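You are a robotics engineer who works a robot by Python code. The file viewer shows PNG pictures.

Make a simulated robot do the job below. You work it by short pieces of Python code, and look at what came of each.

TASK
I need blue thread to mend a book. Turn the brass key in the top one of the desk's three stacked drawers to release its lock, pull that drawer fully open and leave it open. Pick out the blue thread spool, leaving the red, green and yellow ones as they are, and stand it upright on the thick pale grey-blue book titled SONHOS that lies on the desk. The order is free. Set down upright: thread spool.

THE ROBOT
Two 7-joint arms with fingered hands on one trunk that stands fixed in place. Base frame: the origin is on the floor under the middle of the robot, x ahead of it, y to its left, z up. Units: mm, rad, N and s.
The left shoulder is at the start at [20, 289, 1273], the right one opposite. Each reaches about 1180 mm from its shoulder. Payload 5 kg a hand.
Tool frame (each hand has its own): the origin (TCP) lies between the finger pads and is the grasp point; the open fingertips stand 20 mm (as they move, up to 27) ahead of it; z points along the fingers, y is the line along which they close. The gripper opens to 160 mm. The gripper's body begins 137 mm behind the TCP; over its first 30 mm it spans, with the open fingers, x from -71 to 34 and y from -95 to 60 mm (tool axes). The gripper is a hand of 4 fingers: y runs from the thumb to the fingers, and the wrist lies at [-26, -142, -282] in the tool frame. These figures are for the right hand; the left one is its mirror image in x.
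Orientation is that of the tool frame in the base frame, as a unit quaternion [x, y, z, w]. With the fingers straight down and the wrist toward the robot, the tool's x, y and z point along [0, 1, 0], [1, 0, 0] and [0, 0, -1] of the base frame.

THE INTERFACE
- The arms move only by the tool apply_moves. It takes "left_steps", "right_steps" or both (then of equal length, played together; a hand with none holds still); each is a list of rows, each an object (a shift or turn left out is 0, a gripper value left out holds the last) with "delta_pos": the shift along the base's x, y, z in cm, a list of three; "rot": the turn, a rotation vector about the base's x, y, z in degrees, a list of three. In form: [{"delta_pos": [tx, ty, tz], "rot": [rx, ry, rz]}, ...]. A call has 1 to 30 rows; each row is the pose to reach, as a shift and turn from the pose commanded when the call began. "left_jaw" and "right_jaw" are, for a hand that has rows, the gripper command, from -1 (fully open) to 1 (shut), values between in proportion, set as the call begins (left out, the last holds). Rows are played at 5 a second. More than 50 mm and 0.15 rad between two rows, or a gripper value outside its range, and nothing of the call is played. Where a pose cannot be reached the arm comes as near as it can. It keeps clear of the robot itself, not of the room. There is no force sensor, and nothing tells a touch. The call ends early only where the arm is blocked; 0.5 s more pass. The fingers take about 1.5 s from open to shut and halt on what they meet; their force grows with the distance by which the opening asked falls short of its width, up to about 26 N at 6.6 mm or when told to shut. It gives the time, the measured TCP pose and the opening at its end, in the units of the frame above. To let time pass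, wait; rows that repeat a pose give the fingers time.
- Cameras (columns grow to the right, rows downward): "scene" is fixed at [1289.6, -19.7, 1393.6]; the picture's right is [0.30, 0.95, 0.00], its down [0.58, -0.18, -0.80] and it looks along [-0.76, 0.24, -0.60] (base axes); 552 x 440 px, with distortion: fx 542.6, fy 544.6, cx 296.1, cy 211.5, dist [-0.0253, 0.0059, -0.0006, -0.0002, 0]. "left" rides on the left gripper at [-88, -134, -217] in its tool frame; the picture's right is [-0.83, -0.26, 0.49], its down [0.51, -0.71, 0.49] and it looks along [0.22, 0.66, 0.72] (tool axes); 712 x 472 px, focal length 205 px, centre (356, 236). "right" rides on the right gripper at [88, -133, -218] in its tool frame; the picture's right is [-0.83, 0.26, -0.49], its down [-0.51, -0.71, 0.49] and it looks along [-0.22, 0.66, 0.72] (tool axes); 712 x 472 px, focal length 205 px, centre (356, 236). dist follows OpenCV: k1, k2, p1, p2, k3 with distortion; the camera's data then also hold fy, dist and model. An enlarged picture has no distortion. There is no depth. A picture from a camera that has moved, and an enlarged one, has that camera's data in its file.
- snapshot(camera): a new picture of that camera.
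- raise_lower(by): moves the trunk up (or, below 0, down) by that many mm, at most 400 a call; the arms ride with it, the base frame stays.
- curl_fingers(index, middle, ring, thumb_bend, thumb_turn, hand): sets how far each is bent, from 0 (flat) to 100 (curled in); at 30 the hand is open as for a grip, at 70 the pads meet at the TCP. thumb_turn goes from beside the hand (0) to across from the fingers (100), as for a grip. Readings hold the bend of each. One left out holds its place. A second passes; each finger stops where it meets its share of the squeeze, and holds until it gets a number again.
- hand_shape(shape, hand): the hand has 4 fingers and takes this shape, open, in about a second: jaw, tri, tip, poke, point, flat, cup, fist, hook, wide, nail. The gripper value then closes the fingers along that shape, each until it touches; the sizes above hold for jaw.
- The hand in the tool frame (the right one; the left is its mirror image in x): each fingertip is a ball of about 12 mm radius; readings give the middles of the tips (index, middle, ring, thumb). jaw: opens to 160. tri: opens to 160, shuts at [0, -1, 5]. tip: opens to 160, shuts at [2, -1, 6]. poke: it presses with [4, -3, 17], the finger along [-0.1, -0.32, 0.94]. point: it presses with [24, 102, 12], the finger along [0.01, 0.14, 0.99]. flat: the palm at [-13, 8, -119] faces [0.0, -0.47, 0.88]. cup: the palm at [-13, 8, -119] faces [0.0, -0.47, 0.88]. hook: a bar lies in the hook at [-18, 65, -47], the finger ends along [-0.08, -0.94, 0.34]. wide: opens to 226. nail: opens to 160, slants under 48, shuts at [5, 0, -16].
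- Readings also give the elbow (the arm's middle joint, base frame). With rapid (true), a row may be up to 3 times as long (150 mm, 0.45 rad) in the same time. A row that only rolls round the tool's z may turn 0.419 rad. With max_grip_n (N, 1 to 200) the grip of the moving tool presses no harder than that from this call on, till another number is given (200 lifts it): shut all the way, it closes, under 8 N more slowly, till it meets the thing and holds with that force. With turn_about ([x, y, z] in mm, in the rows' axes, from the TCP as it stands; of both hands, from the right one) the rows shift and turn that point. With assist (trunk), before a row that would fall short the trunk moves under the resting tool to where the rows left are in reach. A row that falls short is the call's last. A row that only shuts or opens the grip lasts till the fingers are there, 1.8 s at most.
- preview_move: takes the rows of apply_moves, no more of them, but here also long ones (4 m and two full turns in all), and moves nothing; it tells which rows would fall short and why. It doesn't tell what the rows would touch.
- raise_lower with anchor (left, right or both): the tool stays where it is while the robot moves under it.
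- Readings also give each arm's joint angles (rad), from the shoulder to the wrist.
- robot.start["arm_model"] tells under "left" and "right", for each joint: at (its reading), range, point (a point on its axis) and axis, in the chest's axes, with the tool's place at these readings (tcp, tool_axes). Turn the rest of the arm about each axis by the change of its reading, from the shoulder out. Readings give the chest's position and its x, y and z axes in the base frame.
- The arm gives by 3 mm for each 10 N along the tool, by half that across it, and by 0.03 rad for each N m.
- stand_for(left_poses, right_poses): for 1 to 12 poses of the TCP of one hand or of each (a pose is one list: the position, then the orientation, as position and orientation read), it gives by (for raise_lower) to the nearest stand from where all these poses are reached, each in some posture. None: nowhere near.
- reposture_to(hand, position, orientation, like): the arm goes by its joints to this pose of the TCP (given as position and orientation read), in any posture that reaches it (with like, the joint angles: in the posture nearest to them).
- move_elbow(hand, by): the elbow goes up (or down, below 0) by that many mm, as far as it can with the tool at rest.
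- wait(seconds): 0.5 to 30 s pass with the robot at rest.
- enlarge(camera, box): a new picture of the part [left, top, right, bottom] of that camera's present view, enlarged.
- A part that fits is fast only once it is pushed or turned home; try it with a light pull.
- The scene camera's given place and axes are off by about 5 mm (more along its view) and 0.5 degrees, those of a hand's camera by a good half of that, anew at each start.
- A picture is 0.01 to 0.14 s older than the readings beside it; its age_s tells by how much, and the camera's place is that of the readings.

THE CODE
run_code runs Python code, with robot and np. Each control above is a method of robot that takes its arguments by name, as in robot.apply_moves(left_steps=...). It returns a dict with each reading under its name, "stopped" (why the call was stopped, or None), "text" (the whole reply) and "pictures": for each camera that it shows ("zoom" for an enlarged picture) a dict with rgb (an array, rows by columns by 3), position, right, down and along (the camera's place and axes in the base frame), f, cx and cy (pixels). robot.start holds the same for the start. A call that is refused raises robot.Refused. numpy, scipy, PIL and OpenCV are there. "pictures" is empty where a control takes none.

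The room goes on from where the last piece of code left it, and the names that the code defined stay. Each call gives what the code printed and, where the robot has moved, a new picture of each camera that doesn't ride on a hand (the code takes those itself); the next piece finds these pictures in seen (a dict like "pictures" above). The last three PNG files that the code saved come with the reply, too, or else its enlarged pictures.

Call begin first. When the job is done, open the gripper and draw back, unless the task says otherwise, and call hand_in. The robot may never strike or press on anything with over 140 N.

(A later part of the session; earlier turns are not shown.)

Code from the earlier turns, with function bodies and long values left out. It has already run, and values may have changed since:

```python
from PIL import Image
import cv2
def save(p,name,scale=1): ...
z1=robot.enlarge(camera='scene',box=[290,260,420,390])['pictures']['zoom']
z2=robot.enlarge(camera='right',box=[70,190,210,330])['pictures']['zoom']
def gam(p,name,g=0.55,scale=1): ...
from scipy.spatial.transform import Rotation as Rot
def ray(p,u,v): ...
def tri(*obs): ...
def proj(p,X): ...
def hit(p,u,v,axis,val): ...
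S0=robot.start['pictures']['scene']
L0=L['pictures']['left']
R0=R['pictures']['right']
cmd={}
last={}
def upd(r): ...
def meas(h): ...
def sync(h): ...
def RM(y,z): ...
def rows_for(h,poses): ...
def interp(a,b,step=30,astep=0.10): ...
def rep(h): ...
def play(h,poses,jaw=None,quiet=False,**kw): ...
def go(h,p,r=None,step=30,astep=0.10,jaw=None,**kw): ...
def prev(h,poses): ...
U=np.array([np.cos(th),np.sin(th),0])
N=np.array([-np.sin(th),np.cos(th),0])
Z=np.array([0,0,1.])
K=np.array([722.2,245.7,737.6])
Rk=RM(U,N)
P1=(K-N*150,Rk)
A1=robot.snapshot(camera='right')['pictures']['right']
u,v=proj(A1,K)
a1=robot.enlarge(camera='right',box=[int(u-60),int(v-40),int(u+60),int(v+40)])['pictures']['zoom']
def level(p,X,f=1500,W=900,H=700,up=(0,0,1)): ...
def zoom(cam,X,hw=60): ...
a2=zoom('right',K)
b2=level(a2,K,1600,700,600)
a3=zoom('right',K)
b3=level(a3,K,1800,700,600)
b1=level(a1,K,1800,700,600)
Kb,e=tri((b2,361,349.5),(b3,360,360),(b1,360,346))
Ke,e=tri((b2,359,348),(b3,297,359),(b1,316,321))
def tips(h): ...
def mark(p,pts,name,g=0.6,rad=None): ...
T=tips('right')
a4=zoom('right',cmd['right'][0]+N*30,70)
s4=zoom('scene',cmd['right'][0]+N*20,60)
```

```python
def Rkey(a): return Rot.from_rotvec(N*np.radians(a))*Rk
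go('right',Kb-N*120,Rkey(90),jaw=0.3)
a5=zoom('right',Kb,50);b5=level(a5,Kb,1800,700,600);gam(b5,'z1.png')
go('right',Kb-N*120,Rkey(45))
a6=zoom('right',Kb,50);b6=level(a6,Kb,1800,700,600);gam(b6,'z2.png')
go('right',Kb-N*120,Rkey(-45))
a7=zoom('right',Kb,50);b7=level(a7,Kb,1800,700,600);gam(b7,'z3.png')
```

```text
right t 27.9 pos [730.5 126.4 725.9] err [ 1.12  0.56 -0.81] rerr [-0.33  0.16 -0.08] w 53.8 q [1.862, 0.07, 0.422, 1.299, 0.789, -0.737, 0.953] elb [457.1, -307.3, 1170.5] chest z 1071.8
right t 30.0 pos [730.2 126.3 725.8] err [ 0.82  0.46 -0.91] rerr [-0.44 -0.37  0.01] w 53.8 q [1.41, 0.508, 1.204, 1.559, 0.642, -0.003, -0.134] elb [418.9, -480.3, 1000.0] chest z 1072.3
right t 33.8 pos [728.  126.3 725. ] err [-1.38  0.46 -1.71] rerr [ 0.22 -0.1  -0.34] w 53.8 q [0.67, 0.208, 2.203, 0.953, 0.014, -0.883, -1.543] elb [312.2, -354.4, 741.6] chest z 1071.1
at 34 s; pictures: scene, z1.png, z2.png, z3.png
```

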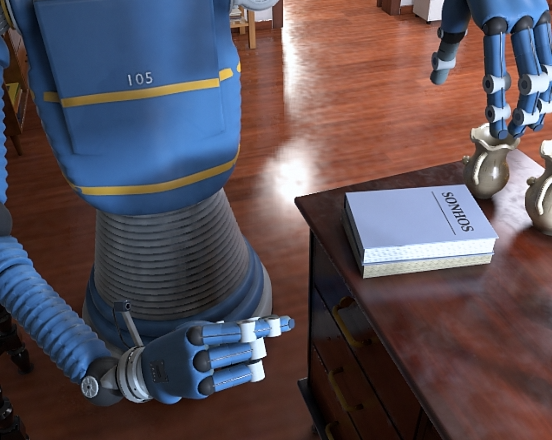

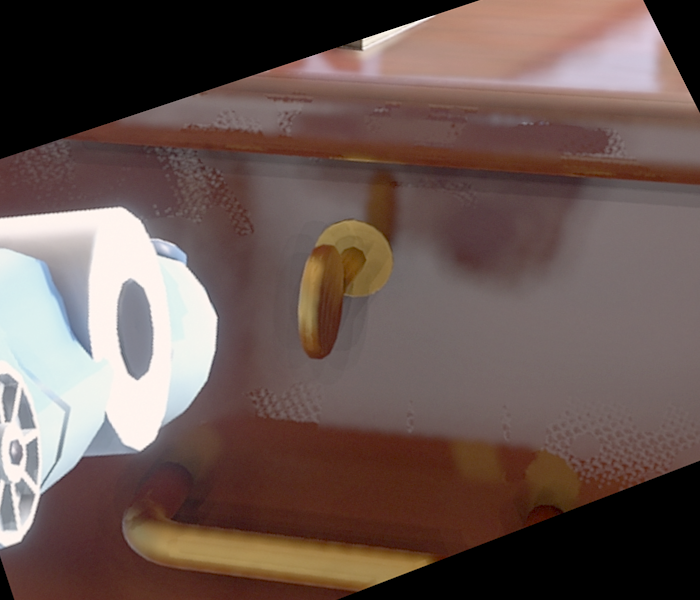

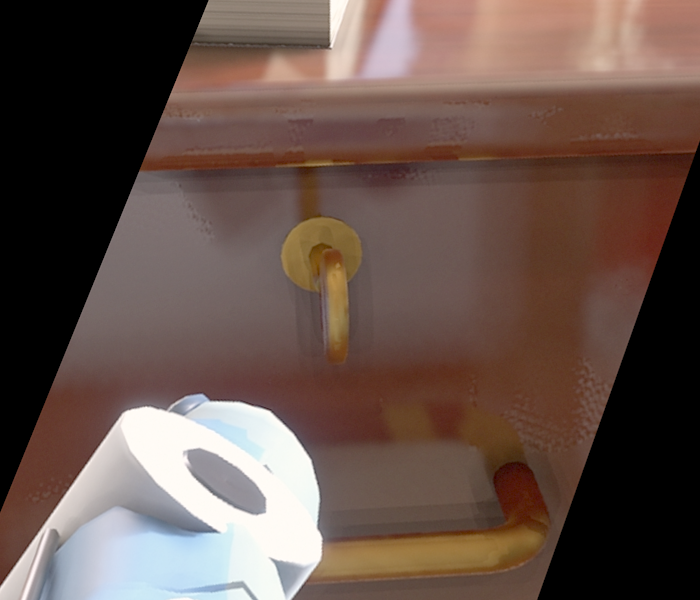

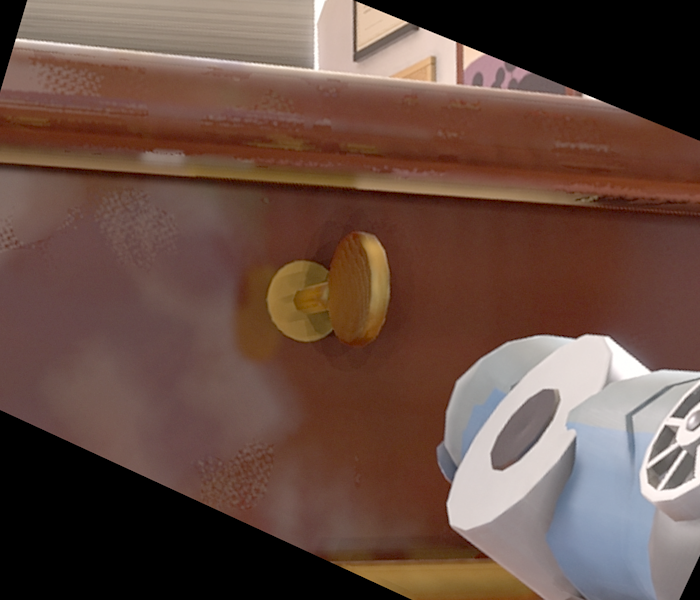

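```python
from scipy.optimize import least_squares
def camR(p): return np.column_stack([p['right'],p['down'],p['along']])
OBS=[]
def ob(name,cam,orig,p,u,v,sig=0.002):
    o,d=ray(p,u,v);OBS.append((name,cam,o,camR(orig),camR(orig).T@d,sig))
for a,b,bow,esc in [(a1,b1,(360,346),(316,321)),(a2,b2,(361,349.5),(359,348)),(a3,b3,(360,360),(297,359)),(a5,b5,(321,302),(354,258)),(a6,b6,(335,306),(321.5,254)),(a7,b7,(359,289),(303,301))]:
    ob('bow','right',a,b,*bow);ob('esc','right',a,b,*esc)
ob('bow','right',z2,z2,310,148);ob('bow','scene',z1,z1,244,141);ob('bow','scene',s4,s4,406,187)
ob('hfar','scene',z1,z1,328,276);ob('hfar','right',z2,z2,356,126);ob('hfar','right',a6,b6,512,474,0.004)
ob('hnear','right',z2,z2,216,231);ob('hnear','right',a5,b5,175,477,0.004)
ob('lbfr','scene',S0,S0,726/2,556/2);ob('lbfr','right',z2,z2,229,77);ob('lbfr','right',a1,b1,327,122);ob('lbfr','right',a6,b6,331,47);ob('lbfr','right',a5,b5,362,49)
ob('bfr','scene',S0,S0,727/2,498/2);ob('bfr','right',R0,R0,129/1.5,290/1.5,0.004);ob('bfr','left',L0,L0,742/1.5,370/1.5,0.004)
ob('bnr','scene',S0,S0,691/2,386/2);ob('bnr','left',L0,L0,843/1.5,540/1.5,0.004)
ob('bfl','scene',S0,S0,997/2,475/2);ob('bfl','left',L0,L0,554/1.5,426/1.5,0.004)
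KNOWN={'thumbT':T[3],'indexT':T[0]}
ob('thumbT','scene',s4,s4,203,167,0.004);ob('indexT','scene',s4,s4,266,272,0.004);ob('indexT','right',a4,a4,432,111,0.008)
cams=['right','left','scene']
def BA():
    names=sorted({o[0] for o in OBS}-set(KNOWN))
    x0=[np.zeros(18)]
    for n in names:
        A=np.zeros((3,3));b=np.zeros(3)
        for o in OBS:
            if o[0]==n:
                d=o[3]@o[4];M=np.eye(3)-np.outer(d,d);A+=M;b+=M@o[2]
        x0.append(np.linalg.solve(A,b))
    def res(x):
        out=[]
        for n,c,o,Rc,d,s in OBS:
            i=cams.index(c)*6
            X=KNOWN[n] if n in KNOWN else x[18+3*names.index(n):21+3*names.index(n)]
            v=X-(o+Rc@x[i:i+3]);v/=np.linalg.norm(v)
            out+=list((v-Rc@Rot.from_rotvec(x[i+3:i+6]).apply(d))/s)
        for k,c in enumerate(cams):
            f=1 if c=='scene' else 0.55
            out+=list(x[6*k:6*k+3]/(5*f))+list(x[6*k+3:6*k+6]/(0.0087*f))
        return np.array(out)
    s=least_squares(res,np.concatenate(x0),x_scale='jac');x=s.x
    C=np.linalg.inv(s.jac.T@s.jac);sd=np.sqrt(np.diag(C))
    CAL={c:(x[6*k:6*k+3],x[6*k+3:6*k+6]) for k,c in enumerate(cams)}
    PT={n:x[18+3*i:21+3*i] for i,n in enumerate(names)}
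    for c in cams:print(c,CAL[c][0],np.degrees(CAL[c][1]))
    for i,n in enumerate(names):print(n,PT[n],sd[18+3*i:21+3*i])
    print([(o[0],o[1],round(float(np.linalg.norm(s.fun[3*i:3*i+3])),1)) for i,o in enumerate(OBS)])
    return CAL,PT
CAL,PT=BA()
def cal(p,c):
    q=dict(p);Rc=camR(p);t,w=CAL[c];q['position']=np.array(p['position'])+Rc@t
    R2=Rc@Rot.from_rotvec(w).as_matrix();q['right'],q['down'],q['along']=R2.T
    return q
```

```text
right [-4.39  2.94  0.4 ] [ 0.07 -0.07 -0.02]
left [0.61 0.06 0.04] [-0.01  0.04 -0.01]
scene [ 0.56  1.33 -1.09] [-0.21  0.08 -0.04]
bfl [761.43 488.29 839.27] [2.37 2.73 3.24]
bfr [717.73 274.   835.88] [1.65 1.81 2.25]
bnr [566.82 304.29 833.26] [2.52 2.14 3.21]
bow [721.29 248.92 729.26] [0.41 1.15 0.41]
esc [719.88 276.92 729.01] [0.43 1.56 0.43]
hfar [764.61 279.92 668.39] [1.15 2.02 2.05]
hnear [673.84 278.23 666.71] [1.26 2.57 2.53]
lbfr [721.77 276.23 776.65] [0.53 1.43 0.59]
[('bow', 'right', 0.5), ('esc', 'right', 0.5), ('bow', 'right', 1.4), ('esc', 'right', 1.5), ('bow', 'right', 1.4), ('esc', 'right', 1.5), ('bow', 'right', 0.9), ('esc', 'right', 0.5), ('bow', 'right', 0.5), ('esc', 'right', 0.5), ('bow', 'right', 1.3), ('esc', 'right', 1.0), ('bow', 'right', 1.2), ('bow', 'scene', 0.3), ('bow', 'scene', 0.2), ('hfar', 'scene', 0.4), ('hfar', 'right', 0.6), ('hfar', 'right', 0.7), ('hnear', 'right', 0.2), ('hnear', 'right', 0.3), ('lbfr', 'scene', 0.2), ('lbfr', 'right', 0.6), ('lbfr', 'right', 0.6), ('lbfr', 'right', 0.2), ('lbfr', 'right', 0.6), ('bfr', 'scene', 0.2), ('bfr', 'right', 0.3), ('bfr', 'left', 0.1), ('bnr', 'scene', 0.0), ('bnr', 'left', 0.0), ('bfl', 'scene', 0.2), ('bfl', 'left', 0.2), ('thumbT', 'scene', 0.4), ('indexT', 'scene', 0.6), ('indexT', 'right', 1.2)]
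at 34 s; pictures: none, as the robot has not moved
```

```python
Kb=PT['bow'].copy()
go('left',np.array([690,290,1040.]))
PIN=np.array([2,-0.5,6.])
def keypose(a,back=2):
    r=Rkey(a);return (Kb-N*back-r.apply(PIN),r)
go('right',*keypose(0,110),jaw=0.6)
go('right',*keypose(0,30),step=15)
def views(X,pts=(),cams_=('left','right','scene'),hw=45,rad=None,g=0.6,lev=False):
    out={}
    for i,c in enumerate(cams_):
        p=cal(zoom(c,X,hw),c);out[c]=p;mark(p,pts,f'z{i+1}.png',g=g,rad=rad)
    return out
T=tips('right');print(T,last['right_fingertips'])
V=views(Kb,[Kb,T[0],T[3]])
```

```text
left t 36.6 pos [ 688.5  289.5 1041. ] err [-1.5 -0.5  1. ] rerr [ 0. -0.  0.] w 159.7 q [2.904, 0.051, -0.016, 1.84, -0.045, -0.414, -0.007] elb [159.1, 313.1, 1498.8] chest z 1073.5
right t 38.8 pos [726.9 132.6 725.8] err [ 0.35 -0.44 -1.46] rerr [ 0.11  0.   -0.4 ] w 31.7 q [0.731, 0.445, 1.983, 1.445, 0.251, -0.14, -0.99] elb [309.4, -452.1, 770.4] chest z 1073.5
right t 40.6 pos [723.8 213.4 726.9] err [ 0.53  0.43 -0.36] rerr [ 0.06 -0.17 -0.11] w 31.7 q [0.719, 0.291, 2.007, 1.374, 0.213, -0.079, -1.03] elb [318.9, -385.8, 753.1] chest z 1073.5
[[751.71 221.29 728.89]
 [722.49 140.51 711.72]
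 [717.12 126.42 681.49]
 [693.83 217.33 726.31]] [[1.9, 28.2, 6.8], [-15.1, -4.2, -72.8], [-45.3, -10.2, -86.7], [-0.5, -29.8, 5.1]]
at 41 s; pictures: scene, z1.png, z2.png, z3.png
```

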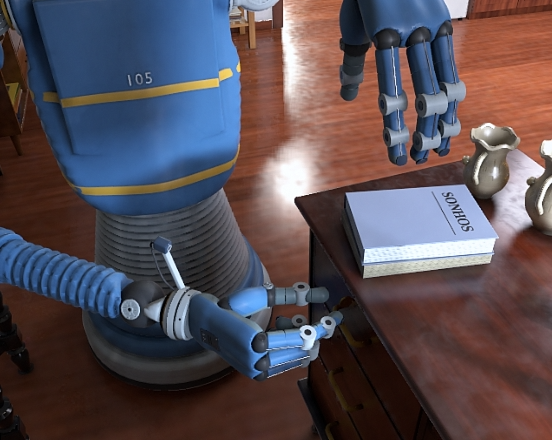

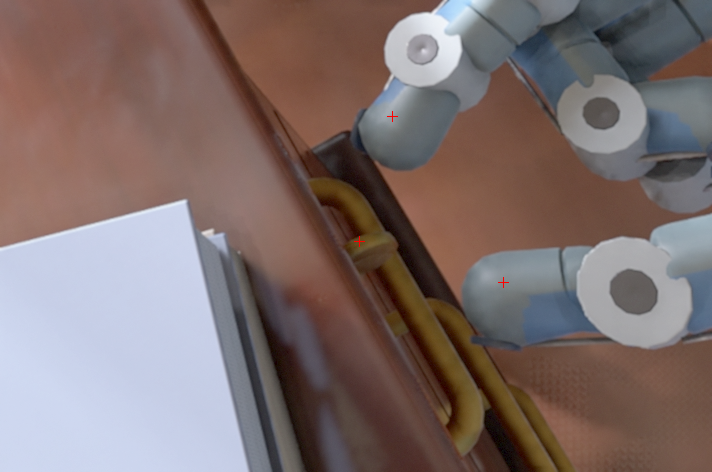

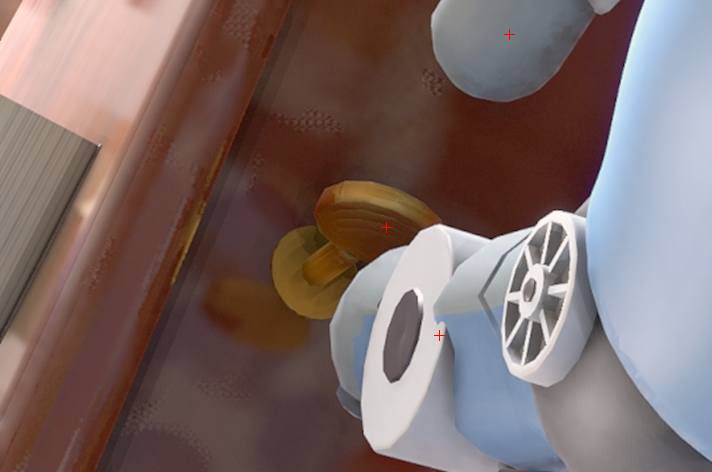

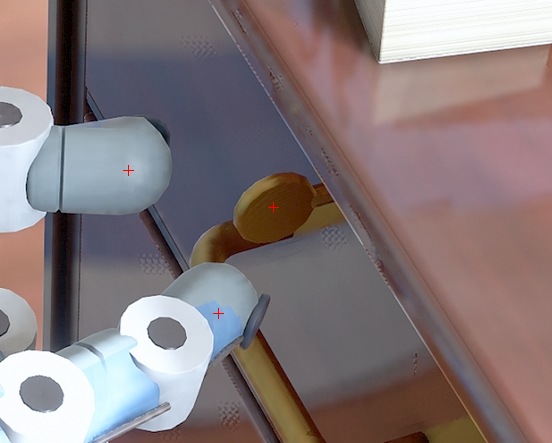

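```python
go('right',*keypose(0,4),step=8)
play('right',[cmd['right']]*5,jaw=1,max_grip_n=18)
print(last['right_fingertips'],tips('right')[[0,3]])
p=cal(zoom('left',Kb,40),'left');gam(p,'z1.png',0.7)
play('right',[keypose(a,4) for a in (4,8,12,16,20,24)])
print(last['right_fingertips'],tips('right')[[0,3]])
p=cal(zoom('left',Kb,40),'left');gam(p,'z2.png',0.7)
p=cal(zoom('scene',Kb,40),'scene');gam(p,'z3.png',0.6)
```

```text
right t 41.9 pos [721.7 238.8 728. ] err [-0.5  -0.15  0.74] rerr [ 0.06 -0.17 -0.11] w 31.7 q [0.716, 0.241, 2.014, 1.346, 0.197, -0.063, -1.04] elb [322.1, -365.9, 751.7] chest z 1073.9
right t 44.4 pos [721.9 239.  727.9] err [-0.3   0.05  0.64] rerr [-0.06 -0.06 -0.11] w 0.5 q [0.714, 0.241, 2.018, 1.347, 0.197, -0.059, -1.042] elb [322.1, -365.9, 751.7] chest z 1073.9
[[4.1, 12.1, 5.8], [-14.8, -5.3, -89.8], [-44.5, -7.9, -101.9], [0.0, -12.4, 4.1]] [[733.76 245.27 732.01]
 [709.35 242.61 727.88]]
right t 46.2 pos [721.7 239.1 728.3] err [0.35 0.18 1.08] rerr [ 0.16  0.02 -0.51] w 0.4 q [0.909, 0.321, 1.806, 1.461, 0.49, 0.188, -0.761] elb [367.2, -397.4, 811.7] chest z 1073.9
[[4.2, 10.5, 6.5], [-14.8, -4.4, -91.6], [-45.3, -7.5, -103.6], [0.0, -12.4, 3.8]] [[732.79 245.96 727.88]
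 [710.26 242.52 733.36]]
at 46 s; pictures: scene, z1.png, z2.png, z3.png
```

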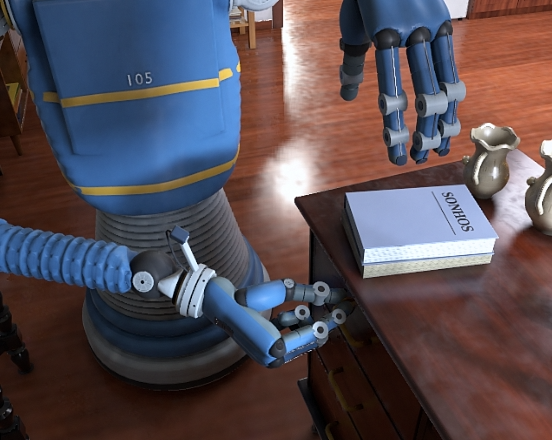

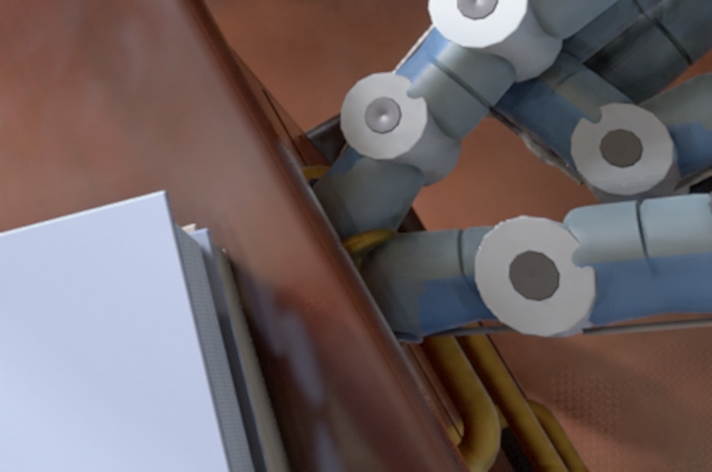

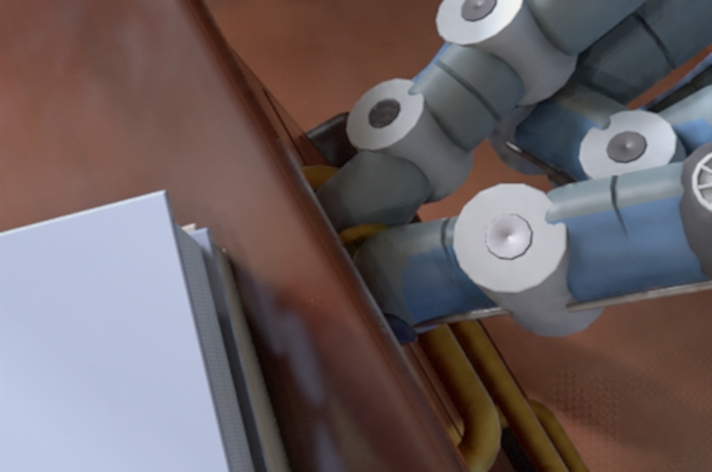

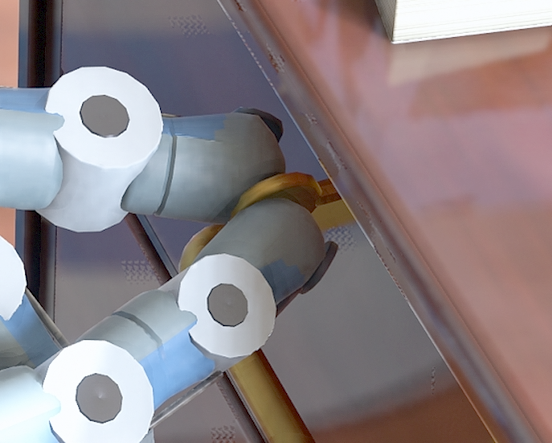

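```python
play('right',[keypose(a,4) for a in np.linspace(28,55,7)])
print(last['right_fingertips'],tips('right')[[0,3]])
p=cal(zoom('left',Kb,40),'left');gam(p,'z1.png',0.7)
p=cal(zoom('right',Kb,40),'right');gam(level(p,Kb,1600,700,600),'z2.png',0.7)
p=cal(zoom('scene',Kb,40),'scene');gam(p,'z3.png',0.6)
```

```text
right t 48.4 pos [721.7 238.6 728.1] err [ 1.35 -0.28  0.4 ] rerr [ 0.09 -0.07  0.06] w 0.0 q [1.384, 0.305, 1.283, 1.438, 1.522, 0.15, -0.827] elb [444.8, -390.2, 983.4] chest z 1073.4
[[4.0, 9.5, 6.0], [-14.6, -2.6, -92.4], [-45.1, -6.3, -102.4], [-0.1, -12.8, 4.8]] [[730.17 244.97 722.63]
 [714.07 243.07 738.53]]
at 48 s; pictures: scene, z1.png, z2.png, z3.png
```

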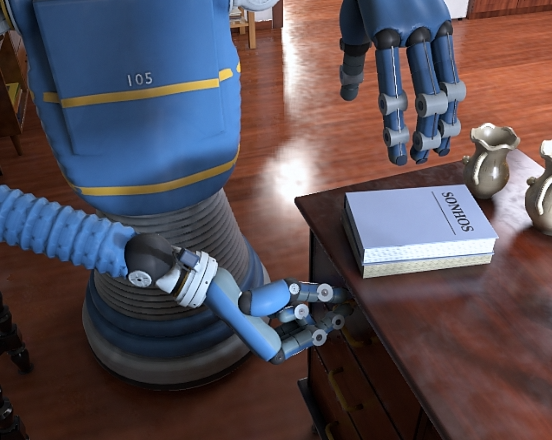

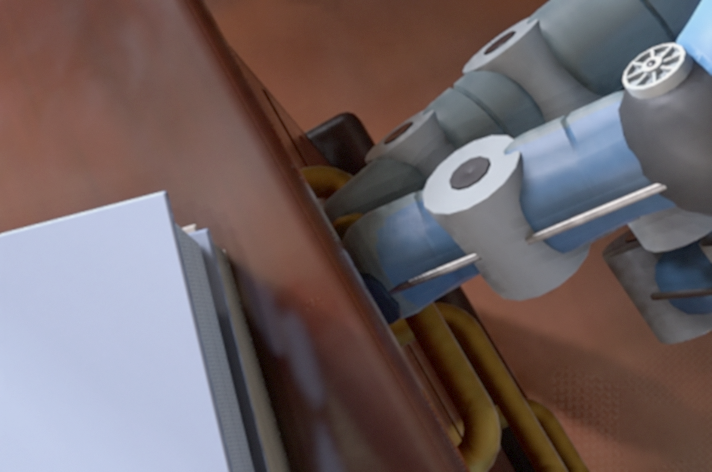

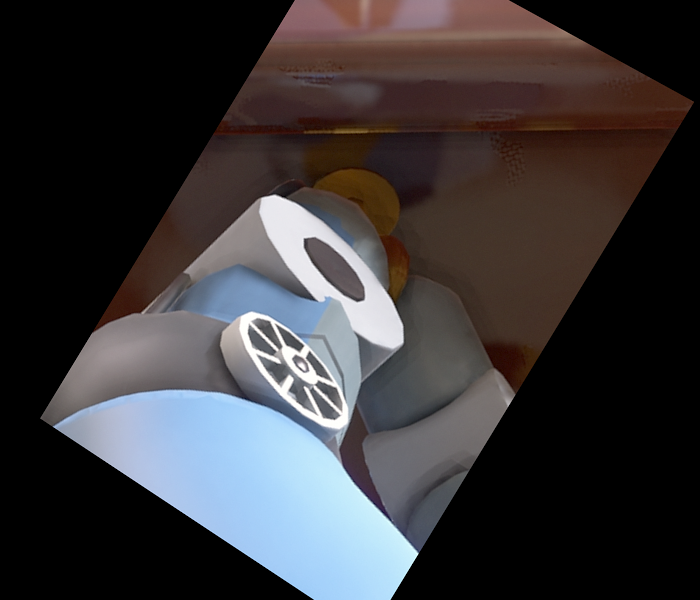

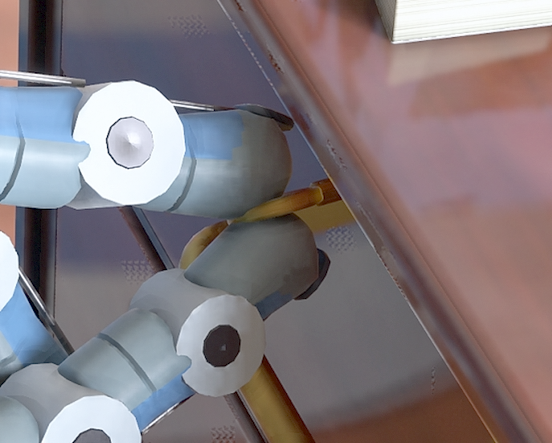

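```python
for a0,a1_ in ((55,80),(80,95),(95,105)):
    r=play('right',[keypose(a,4) for a in np.linspace(a0,a1_,6)[1:]])
    print(a1_,last['right_fingertips'],tips('right')[[0,3]])
    if r['stopped'] or last['right_width']>3:break
p=cal(zoom('right',Kb,40),'right');gam(level(p,Kb,1600,700,600),'z2.png',0.6)
p=cal(zoom('scene',Kb,40),'scene');gam(p,'z3.png',0.6)
```

```text
right t 50.0 pos [721.  237.9 726.6] err [ 1.18 -0.95 -1.82] rerr [-0.19  0.01 -0.17] w 0.9 q [1.309, 0.278, 1.508, 1.299, 2.004, 0.583, -1.049] elb [442.1, -376.6, 957.7] chest z 1073.4
80 [[4.7, 10.8, 6.4], [-14.6, -2.6, -92.4], [-45.1, -6.3, -102.4], [-0.1, -12.8, 4.8]] [[727.25 244.51 716.76]
 [718.5  242.65 739.17]]
right t 51.5 pos [720.9 237.9 727. ] err [ 1.23 -0.95 -1.93] rerr [-0.39  0.1   0.02] w 1.2 q [1.3, 0.223, 1.569, 1.154, 2.164, 0.815, -1.018] elb [445.0, -354.5, 955.2] chest z 1073.4
95 [[4.7, 10.8, 6.4], [-14.6, -2.6, -92.4], [-45.1, -6.3, -102.4], [-0.1, -12.8, 4.8]] [[724.35 244.37 715.78]
 [721.74 242.82 739.73]]
right t 53.0 pos [721.1 240.2 728.8] err [ 1.46  1.35 -0.49] rerr [-0.49 -0.14  0.09] w 1.2 q [1.297, 0.175, 1.597, 1.037, 2.255, 0.96, -0.979] elb [448.7, -335.3, 952.9] chest z 1073.4
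105 [[4.7, 10.8, 6.4], [-14.6, -2.6, -92.4], [-45.1, -6.3, -102.4], [-0.1, -12.8, 4.8]] [[722.6  246.57 717.1 ]
 [724.08 245.24 741.15]]
at 53 s; pictures: scene, z2.png, z3.png
```

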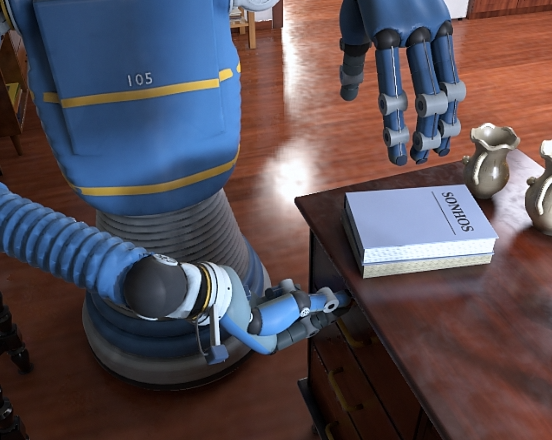

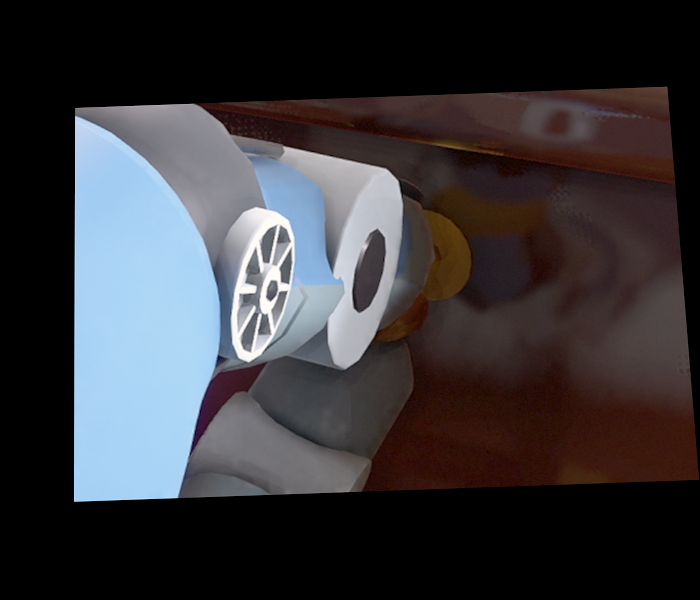

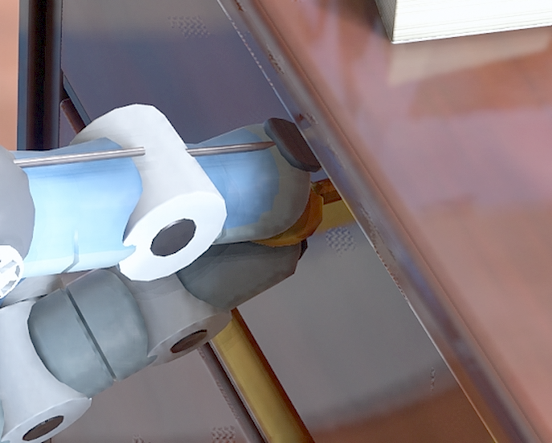

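```python
for a0,a1_ in ((105,112),(112,119)):
    r=play('right',[keypose(a,4) for a in np.linspace(a0,a1_,4)[1:]])
    print(a1_,last['right_fingertips'],tips('right')[[0,3]])
    p=cal(zoom('scene',Kb,25),'scene');gam(p,f'z{a1_}.png',0.6)
    if r['stopped'] or last['right_width']>3:break
```

```text
right t 53.9 pos [721.2 240.1 728.8] err [ 1.54  1.25 -0.74] rerr [-0.3  -0.48 -0.14] w 1.1 q [1.292, 0.138, 1.613, 0.946, 2.313, 1.058, -0.951] elb [450.3, -313.8, 951.9] chest z 1073.4
112 [[4.7, 10.8, 6.4], [-14.6, -2.6, -92.4], [-45.1, -6.3, -102.4], [-1.0, -13.1, 4.1]] [[721.36 246.44 716.99]
 [724.91 244.42 741.33]]
right t 54.9 pos [721.5 240.  728.8] err [ 1.79  1.15 -0.99] rerr [-0.36 -0.68 -0.24] w 0.7 q [1.288, 0.093, 1.627, 0.838, 2.365, 1.164, -0.922] elb [452.5, -295.7, 950.2] chest z 1073.4
119 [[4.7, 10.8, 6.4], [-14.6, -2.6, -92.4], [-45.1, -6.3, -102.4], [-1.0, -13.1, 4.1]] [[720.28 246.28 717.02]
 [726.68 244.37 740.78]]
at 55 s; pictures: scene, z112.png, z119.png
```

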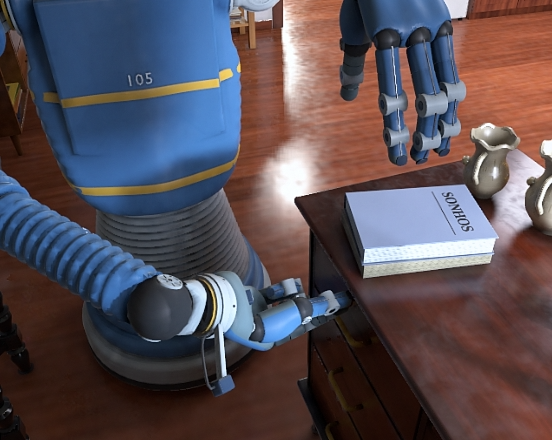

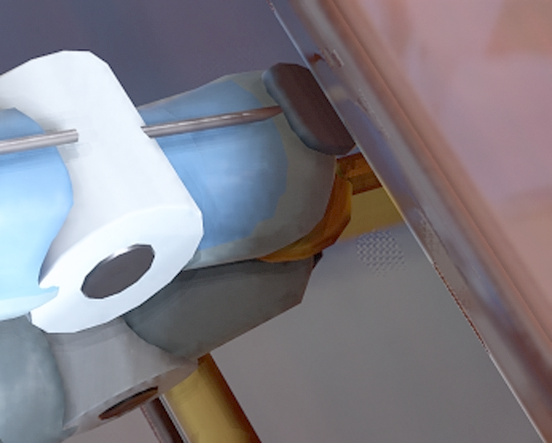

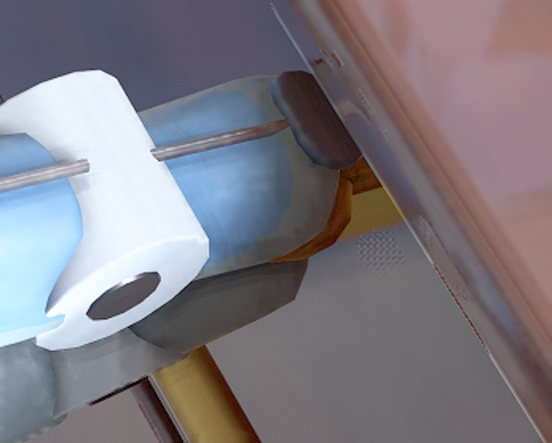

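```python
play('right',[cmd['right']]*3,jaw=0.88)
print(last['right_fingertips'])
go('right',*keypose(119,30),step=7)
go('right',*keypose(90,110),step=25)
go('right',K-N*100+U*110-Z*90,Rk,jaw=0.5)
a8=cal(zoom('right',Kb,50),'right');b8=level(a8,Kb,1800,700,600);gam(b8,'z1.png')
p=cal(zoom('scene',Kb,40),'scene');gam(p,'z3.png',0.6)
```

```text
right t 56.4 pos [720.5 239.  728. ] err [ 0.79  0.15 -1.79] rerr [-0.27 -0.26 -0.19] w 9.2 q [1.288, 0.093, 1.628, 0.841, 2.368, 1.166, -0.918] elb [451.0, -297.3, 952.0] chest z 1073.4
[[4.1, 15.0, 5.6], [-14.6, -2.6, -92.4], [-45.1, -6.3, -102.4], [-0.7, -16.6, 4.1]]
right t 58.0 pos [721.2 211.9 728.7] err [ 0.42 -0.97 -1.09] rerr [-0.22 -0.17 -0.28] w 12.4 q [1.288, 0.143, 1.614, 0.88, 2.386, 1.168, -0.934] elb [452.0, -318.2, 956.9] chest z 1076.1
right t 59.9 pos [724.3 133.3 726.7] err [ 0.25  0.36 -2.06] rerr [-0.65 -0.09 -0.16] w 12.4 q [1.276, 0.433, 1.588, 1.314, 2.138, 0.796, -1.112] elb [424.0, -445.9, 957.2] chest z 1075.8
right t 63.5 pos [822.3 147.9 657.1] err [-13.91  -2.39   9.5 ] rerr [-0.67 10.31 -0.28] w 39.7 q [0.635, 0.07, 2.536, 0.958, 1.908, 0.525, -2.998] elb [306.2, -302.6, 729.0] chest z 1072.8
at 64 s; pictures: scene, z1.png, z3.png
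```

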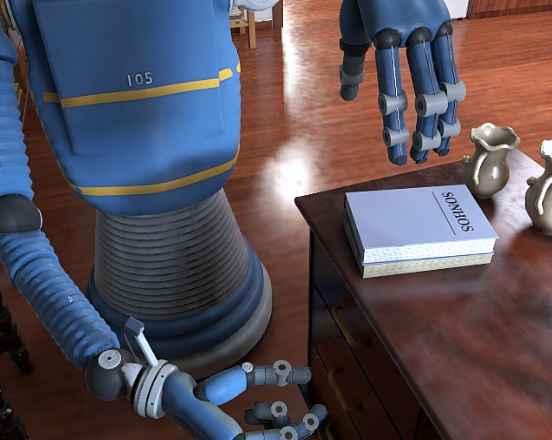

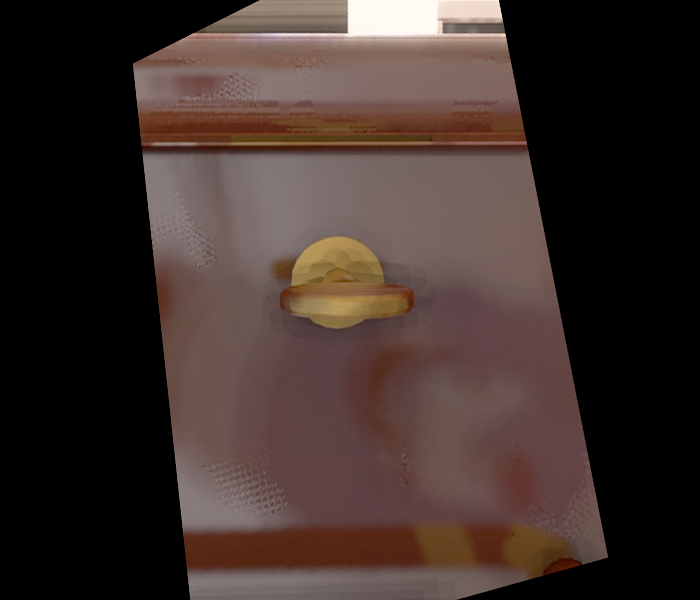

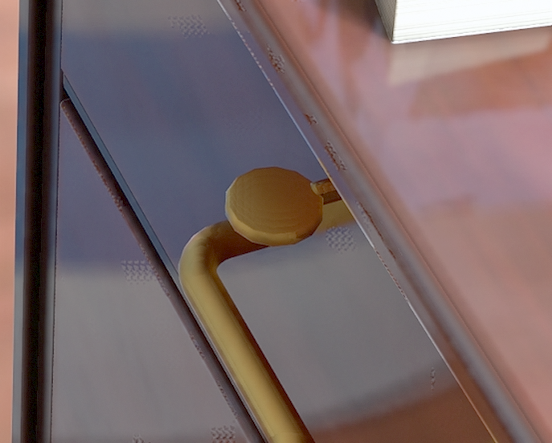

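```python
sync('right')
go('right',np.array([760,60,720.]),cmd['right'][1])
pl,rl=cmd['left']
go('left',np.array([600,200,1080.]),Rot.from_rotvec([0,0,-np.radians(70)])*rl)
Lw=cal(robot.snapshot(camera='left')['pictures']['left'],'left');gam(Lw,'l.png',0.7,1.5)
gam(level(Lw,[200,-650,500],450,900,700),'z1.png',0.7)
```

```text
right t 65.3 pos [761.7  59.4 719.4] err [ 1.7 -0.6 -0.6] rerr [ 0.04 -0.05 -0.18] w 39.7 q [0.607, 0.44, 2.309, 1.421, 1.93, 0.347, -2.663] elb [276.2, -454.4, 745.0] chest z 1072.0
left t 68.5 pos [ 598.   200.4 1082.2] err [-2.   0.4  2.2] rerr [-0.16  0.13 -0.27] w 159.7 q [2.738, 0.597, 0.539, 1.691, -0.215, -0.948, -0.906] elb [196.2, 525.0, 1407.3] chest z 1072.0
at 68 s; pictures: scene, l.png, z1.png
```

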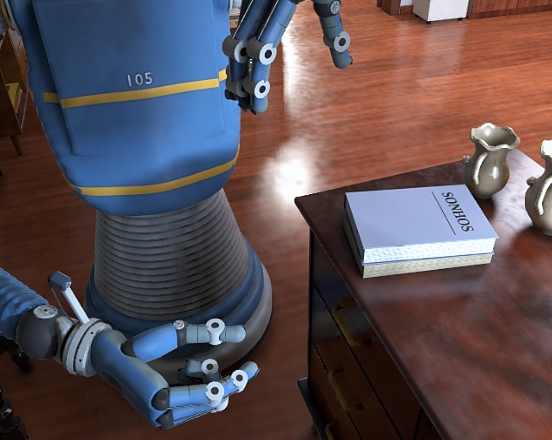

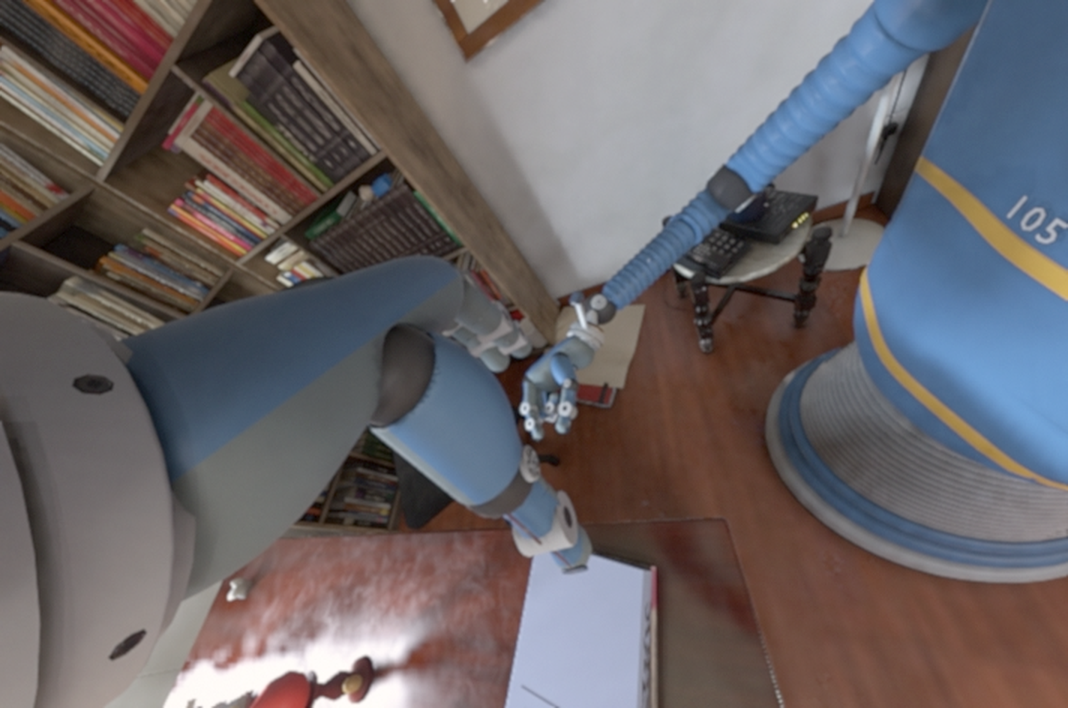

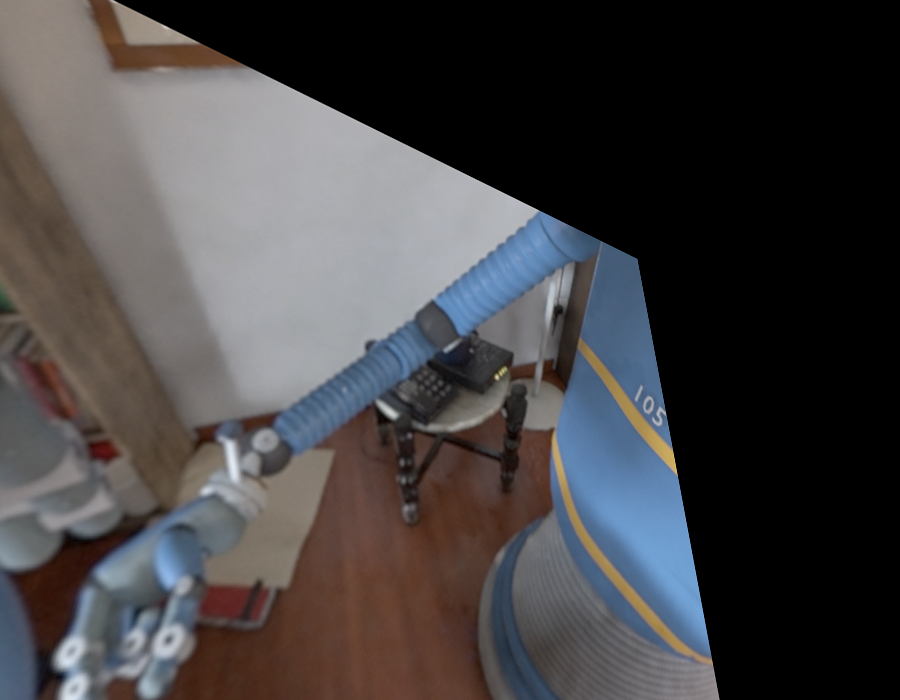

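```python
lv=level(Lw,[200,-650,500],450,900,700)
f=hit(lv,411,519,2,0);print(f,hit(lv,405,420,1,f[1]));f=hit(lv,507,490,2,0);print(f,hit(lv,519,388,1,f[1]))
# handle bar
c5,c6=cal(a5,'right'),cal(a6,'right')
def relevel(a,b):
    c=cal(a,'right');Rr=camR(c)@camR(a).T;q=dict(b);q['position']=c['position']
    for k in('right','down','along'):q[k]=Rr@b[k]
    return q
r5,r6,r7=relevel(a5,b5),relevel(a6,b6),relevel(a7,b7)
cz1,cz2=cal(z1,'scene'),cal(z2,'right')
for zz in (664,668,672):
    print(zz,hit(r5,300,555,2,zz),hit(r6,400,557,2,zz),hit(cz2,345,193,2,zz),hit(cz1,232,226,2,zz),hit(r7,450,585,1,248))
print(robot.preview_move(right_steps=rows_for('right',[(np.array([723,100,668.]),Rkey(90)),(np.array([721,250,668.]),Rkey(90)),(np.array([729,50,668.]),Rkey(90)),(np.array([737,-150,668.]),Rkey(90))]))['text'])
```

```text
[ 379.05 -468.29    0.  ] [ 368.94 -468.29  454.69]
[  51.64 -482.74    0.  ] [  57.8  -482.74  469.28]
664 [713.49 255.61 664.  ] [735.86 254.38 664.  ] [723.66 251.22 664.  ] [718.01 248.19 664.  ] [742.5  248.   667.76]
668 [715.75 248.8  668.  ] [735.27 248.23 668.  ] [722.59 249.19 668.  ] [721.16 246.72 668.  ] [742.5  248.   667.76]
672 [718.01 242.   672.  ] [734.67 242.09 672.  ] [721.51 247.15 672.  ] [724.3  245.25 672.  ] [742.5  248.   667.76]
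every row is in reach
right fingertips at the last pose, as now bent (base frame): [[738.0, -144.0, 635.0], [724.0, -224.0, 673.0], [696.0, -238.0, 678.0], [737.0, -146.0, 700.0]]
at 68 s; pictures: scene
```

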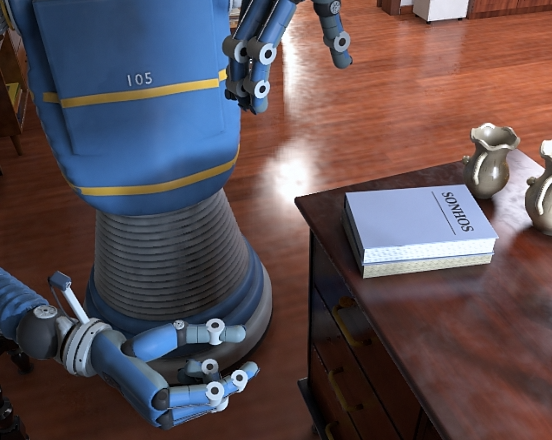

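```python
Hb=np.array([721.,248,668])
go('right',Hb-N*130,Rkey(90))
r=robot.hand_shape(shape='tri',hand='right');upd(r);print(last['right_fingertips'])
play('right',[cmd['right']]*6,jaw=0.85,max_grip_n=200);print(last['right_fingertips'],last['right_bend'])
play('right',[cmd['right']]*4,jaw=0.62);print(last['right_fingertips'],last['right_bend'])
go('left',np.array([660,290,1040.]),rl)
T=tips('right');print(T)
V=views(Hb-N*50,[Hb,T[0],T[1],T[3]],hw=70)
```

```text
right t 72.0 pos [727.4 118.1 668. ] err [ 1.07 -0.01  0.  ] rerr [-0.16 -0.17 -0.24] w 39.7 q [1.155, 0.419, 1.67, 1.232, 2.093, 0.831, -1.208] elb [409.1, -440.4, 904.6] chest z 1074.4
[[15.0, 89.1, 6.4], [-16.3, 88.5, 6.2], [-44.3, -10.7, -87.8], [0.2, -91.5, 1.8]]
right t 76.9 pos [727.1 118.2 668.1] err [0.77 0.09 0.1 ] rerr [ 0.    0.   -0.41] w 11.3 q [1.157, 0.419, 1.67, 1.234, 2.093, 0.831, -1.204] elb [409.1, -440.4, 904.6] chest z 1074.4
[[15.6, 17.7, 6.3], [-15.5, 18.9, 5.9], [-44.3, -10.7, -87.8], [0.6, -19.7, 5.1]] [67.0, 67.0, 95.0, 67.0, 100.0]
right t 78.3 pos [727.2 118.1 668.1] err [ 0.87 -0.01  0.1 ] rerr [-0.16 -0.   -0.08] w 28.9 q [1.157, 0.419, 1.67, 1.234, 2.093, 0.831, -1.204] elb [409.1, -440.4, 904.6] chest z 1074.4
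[[14.9, 27.6, 5.7], [-14.3, 26.8, 5.7], [-44.3, -10.7, -87.8], [0.1, -29.2, 4.6]] [63.0, 63.0, 95.0, 63.0, 100.0]
left t 81.6 pos [ 658.3  289.6 1042.5] err [-1.7 -0.4  2.5] rerr [-0.08 -0.08 -0.08] w 159.7 q [2.965, 0.056, -0.019, 1.922, -0.054, -0.391, -0.002] elb [131.1, 315.2, 1511.3] chest z 1073.5
[[741.78 124.37 640.78]
 [712.6  123.29 641.58]
 [684.38  30.9  680.24]
 [727.03 122.88 697.59]]
at 82 s; pictures: scene, z1.png, z2.png, z3.png
```

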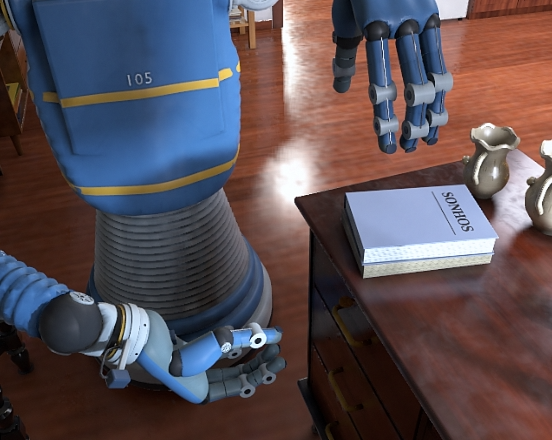

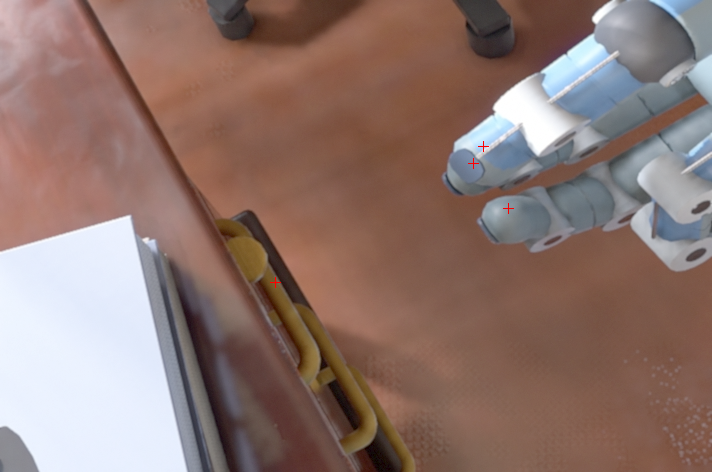

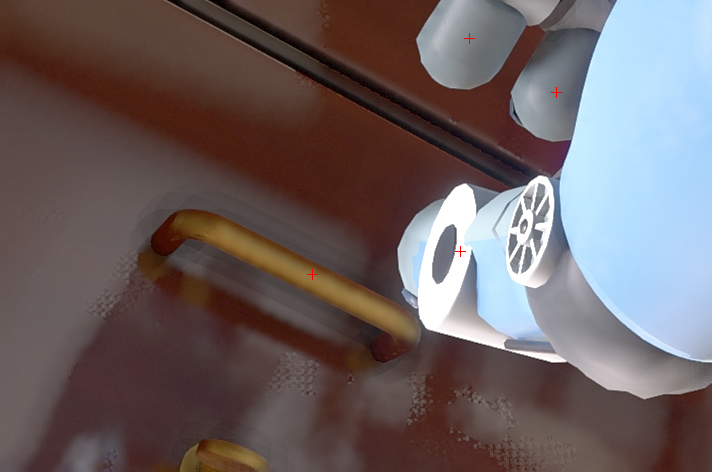

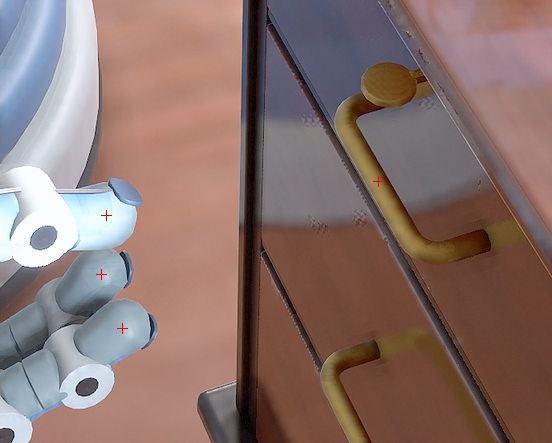

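```python
go('right',Hb-N*40-Z*3,Rkey(90),jaw=0.70,step=20)
go('right',Hb+N*3-Z*3,Rkey(90),step=8)
print(tips('right'))
p=cal(zoom('scene',Hb,45),'scene');gam(p,'z1.png',0.6)
play('right',[(Hb+N*3-Z*1,Rkey(90))]*6,jaw=1);print(last['right_fingertips'],tips('right'))
p=cal(zoom('scene',Hb,45),'scene');gam(p,'z2.png',0.6)
p=cal(zoom('right',Hb,60),'right');gam(level(p,Hb,1200,700,600),'z3.png',0.6)
```

```text
right t 83.2 pos [723.2 208.9 662.6] err [ 0.56  0.87 -2.4 ] rerr [-0.16 -0.   -0.08] w 22.2 q [1.168, 0.26, 1.641, 1.143, 2.054, 0.777, -1.14] elb [427.7, -370.7, 901.5] chest z 1072.6
right t 84.9 pos [721.2 251.2 663.9] err [ 0.32  0.2  -1.1 ] rerr [0.   0.   0.08] w 22.2 q [1.171, 0.18, 1.632, 1.086, 2.04, 0.759, -1.115] elb [432.0, -332.1, 902.6] chest z 1072.6
[[735.69 258.72 640.  ]
 [705.96 256.56 640.1 ]
 [680.03 162.27 674.6 ]
 [720.5  255.97 688.7 ]]
right t 86.6 pos [720.3 252.7 667.5] err [-0.58  1.7   0.5 ] rerr [-0.    0.08 -0.16] w 0.0 q [1.176, 0.182, 1.63, 1.091, 2.04, 0.757, -1.103] elb [434.1, -333.5, 904.7] chest z 1072.7
[[14.9, 7.2, 5.7], [-16.0, 7.4, 4.3], [-45.3, -10.7, -98.4], [0.0, -11.9, 3.5]] [[734.96 258.96 660.28]
 [704.14 256.39 660.12]
 [678.8  152.64 678.26]
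 [720.18 256.2  679.4 ]]
at 87 s; pictures: scene, z1.png, z2.png, z3.png
```

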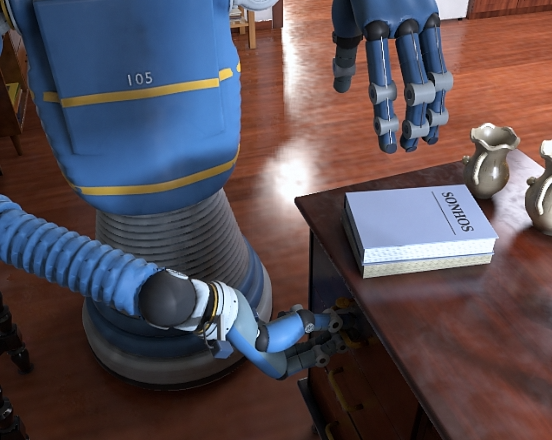

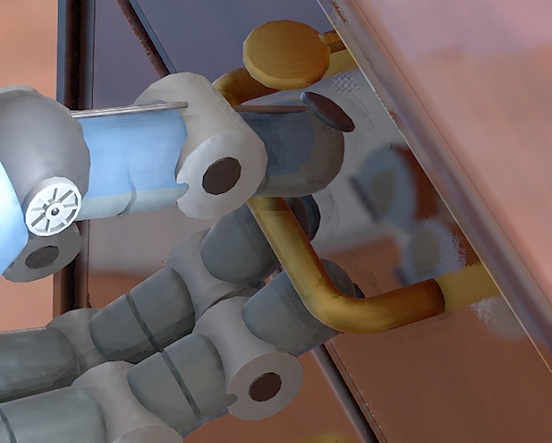

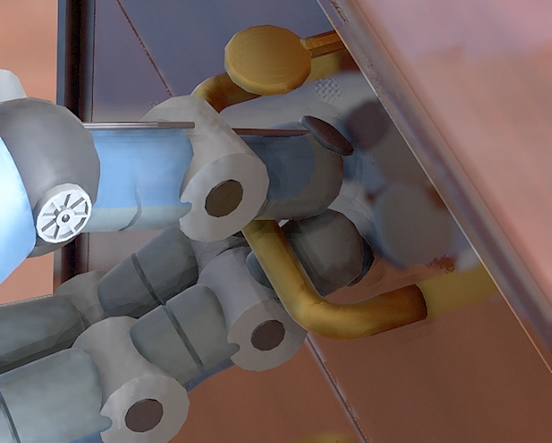

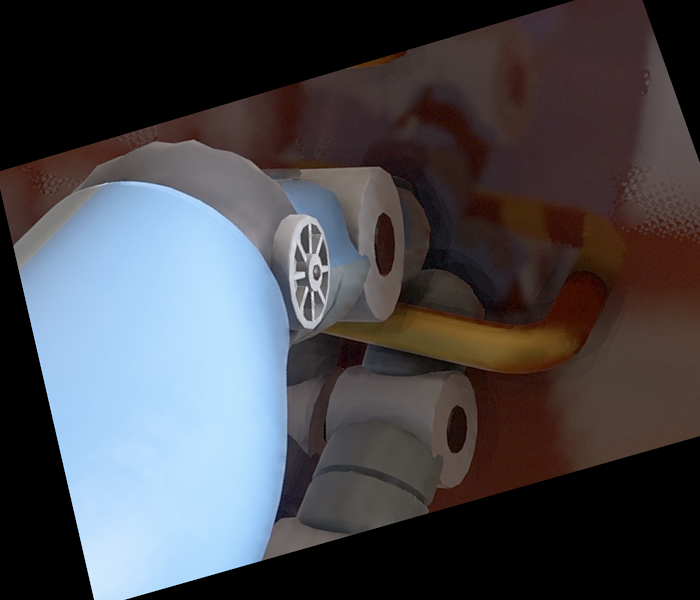

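```python
G0=Hb+N*3-Z*1
def pull(d0,d1,n):
    s=[0.5-0.5*np.cos(np.pi*i/n) for i in range(1,n+1)]
    r=play('right',[(G0-N*(d0+(d1-d0)*t),Rkey(90)) for t in s]);print(last['right_fingertips']);return r
pull(0,120,20)
p=cal(zoom('scene',Hb-N*100,80),'scene');mark(p,[Kb-N*125],'z1.png',0.6)
p=cal(zoom('left',Hb-N*30,110),'left');mark(p,[Kb-N*125],'z2.png',0.6)
```

```text
right t 91.0 pos [727.2 132.  667. ] err [1.4 0.9 0. ] rerr [-0.17  0.32 -0.24] w 0.0 q [1.152, 0.394, 1.676, 1.222, 2.075, 0.827, -1.183] elb [409.8, -430.6, 905.6] chest z 1072.7
[[14.9, 7.2, 5.7], [-16.0, 7.4, 4.3], [-44.5, -5.5, -102.7], [0.0, -11.9, 3.5]]
at 91 s; pictures: scene, z1.png, z2.png
```

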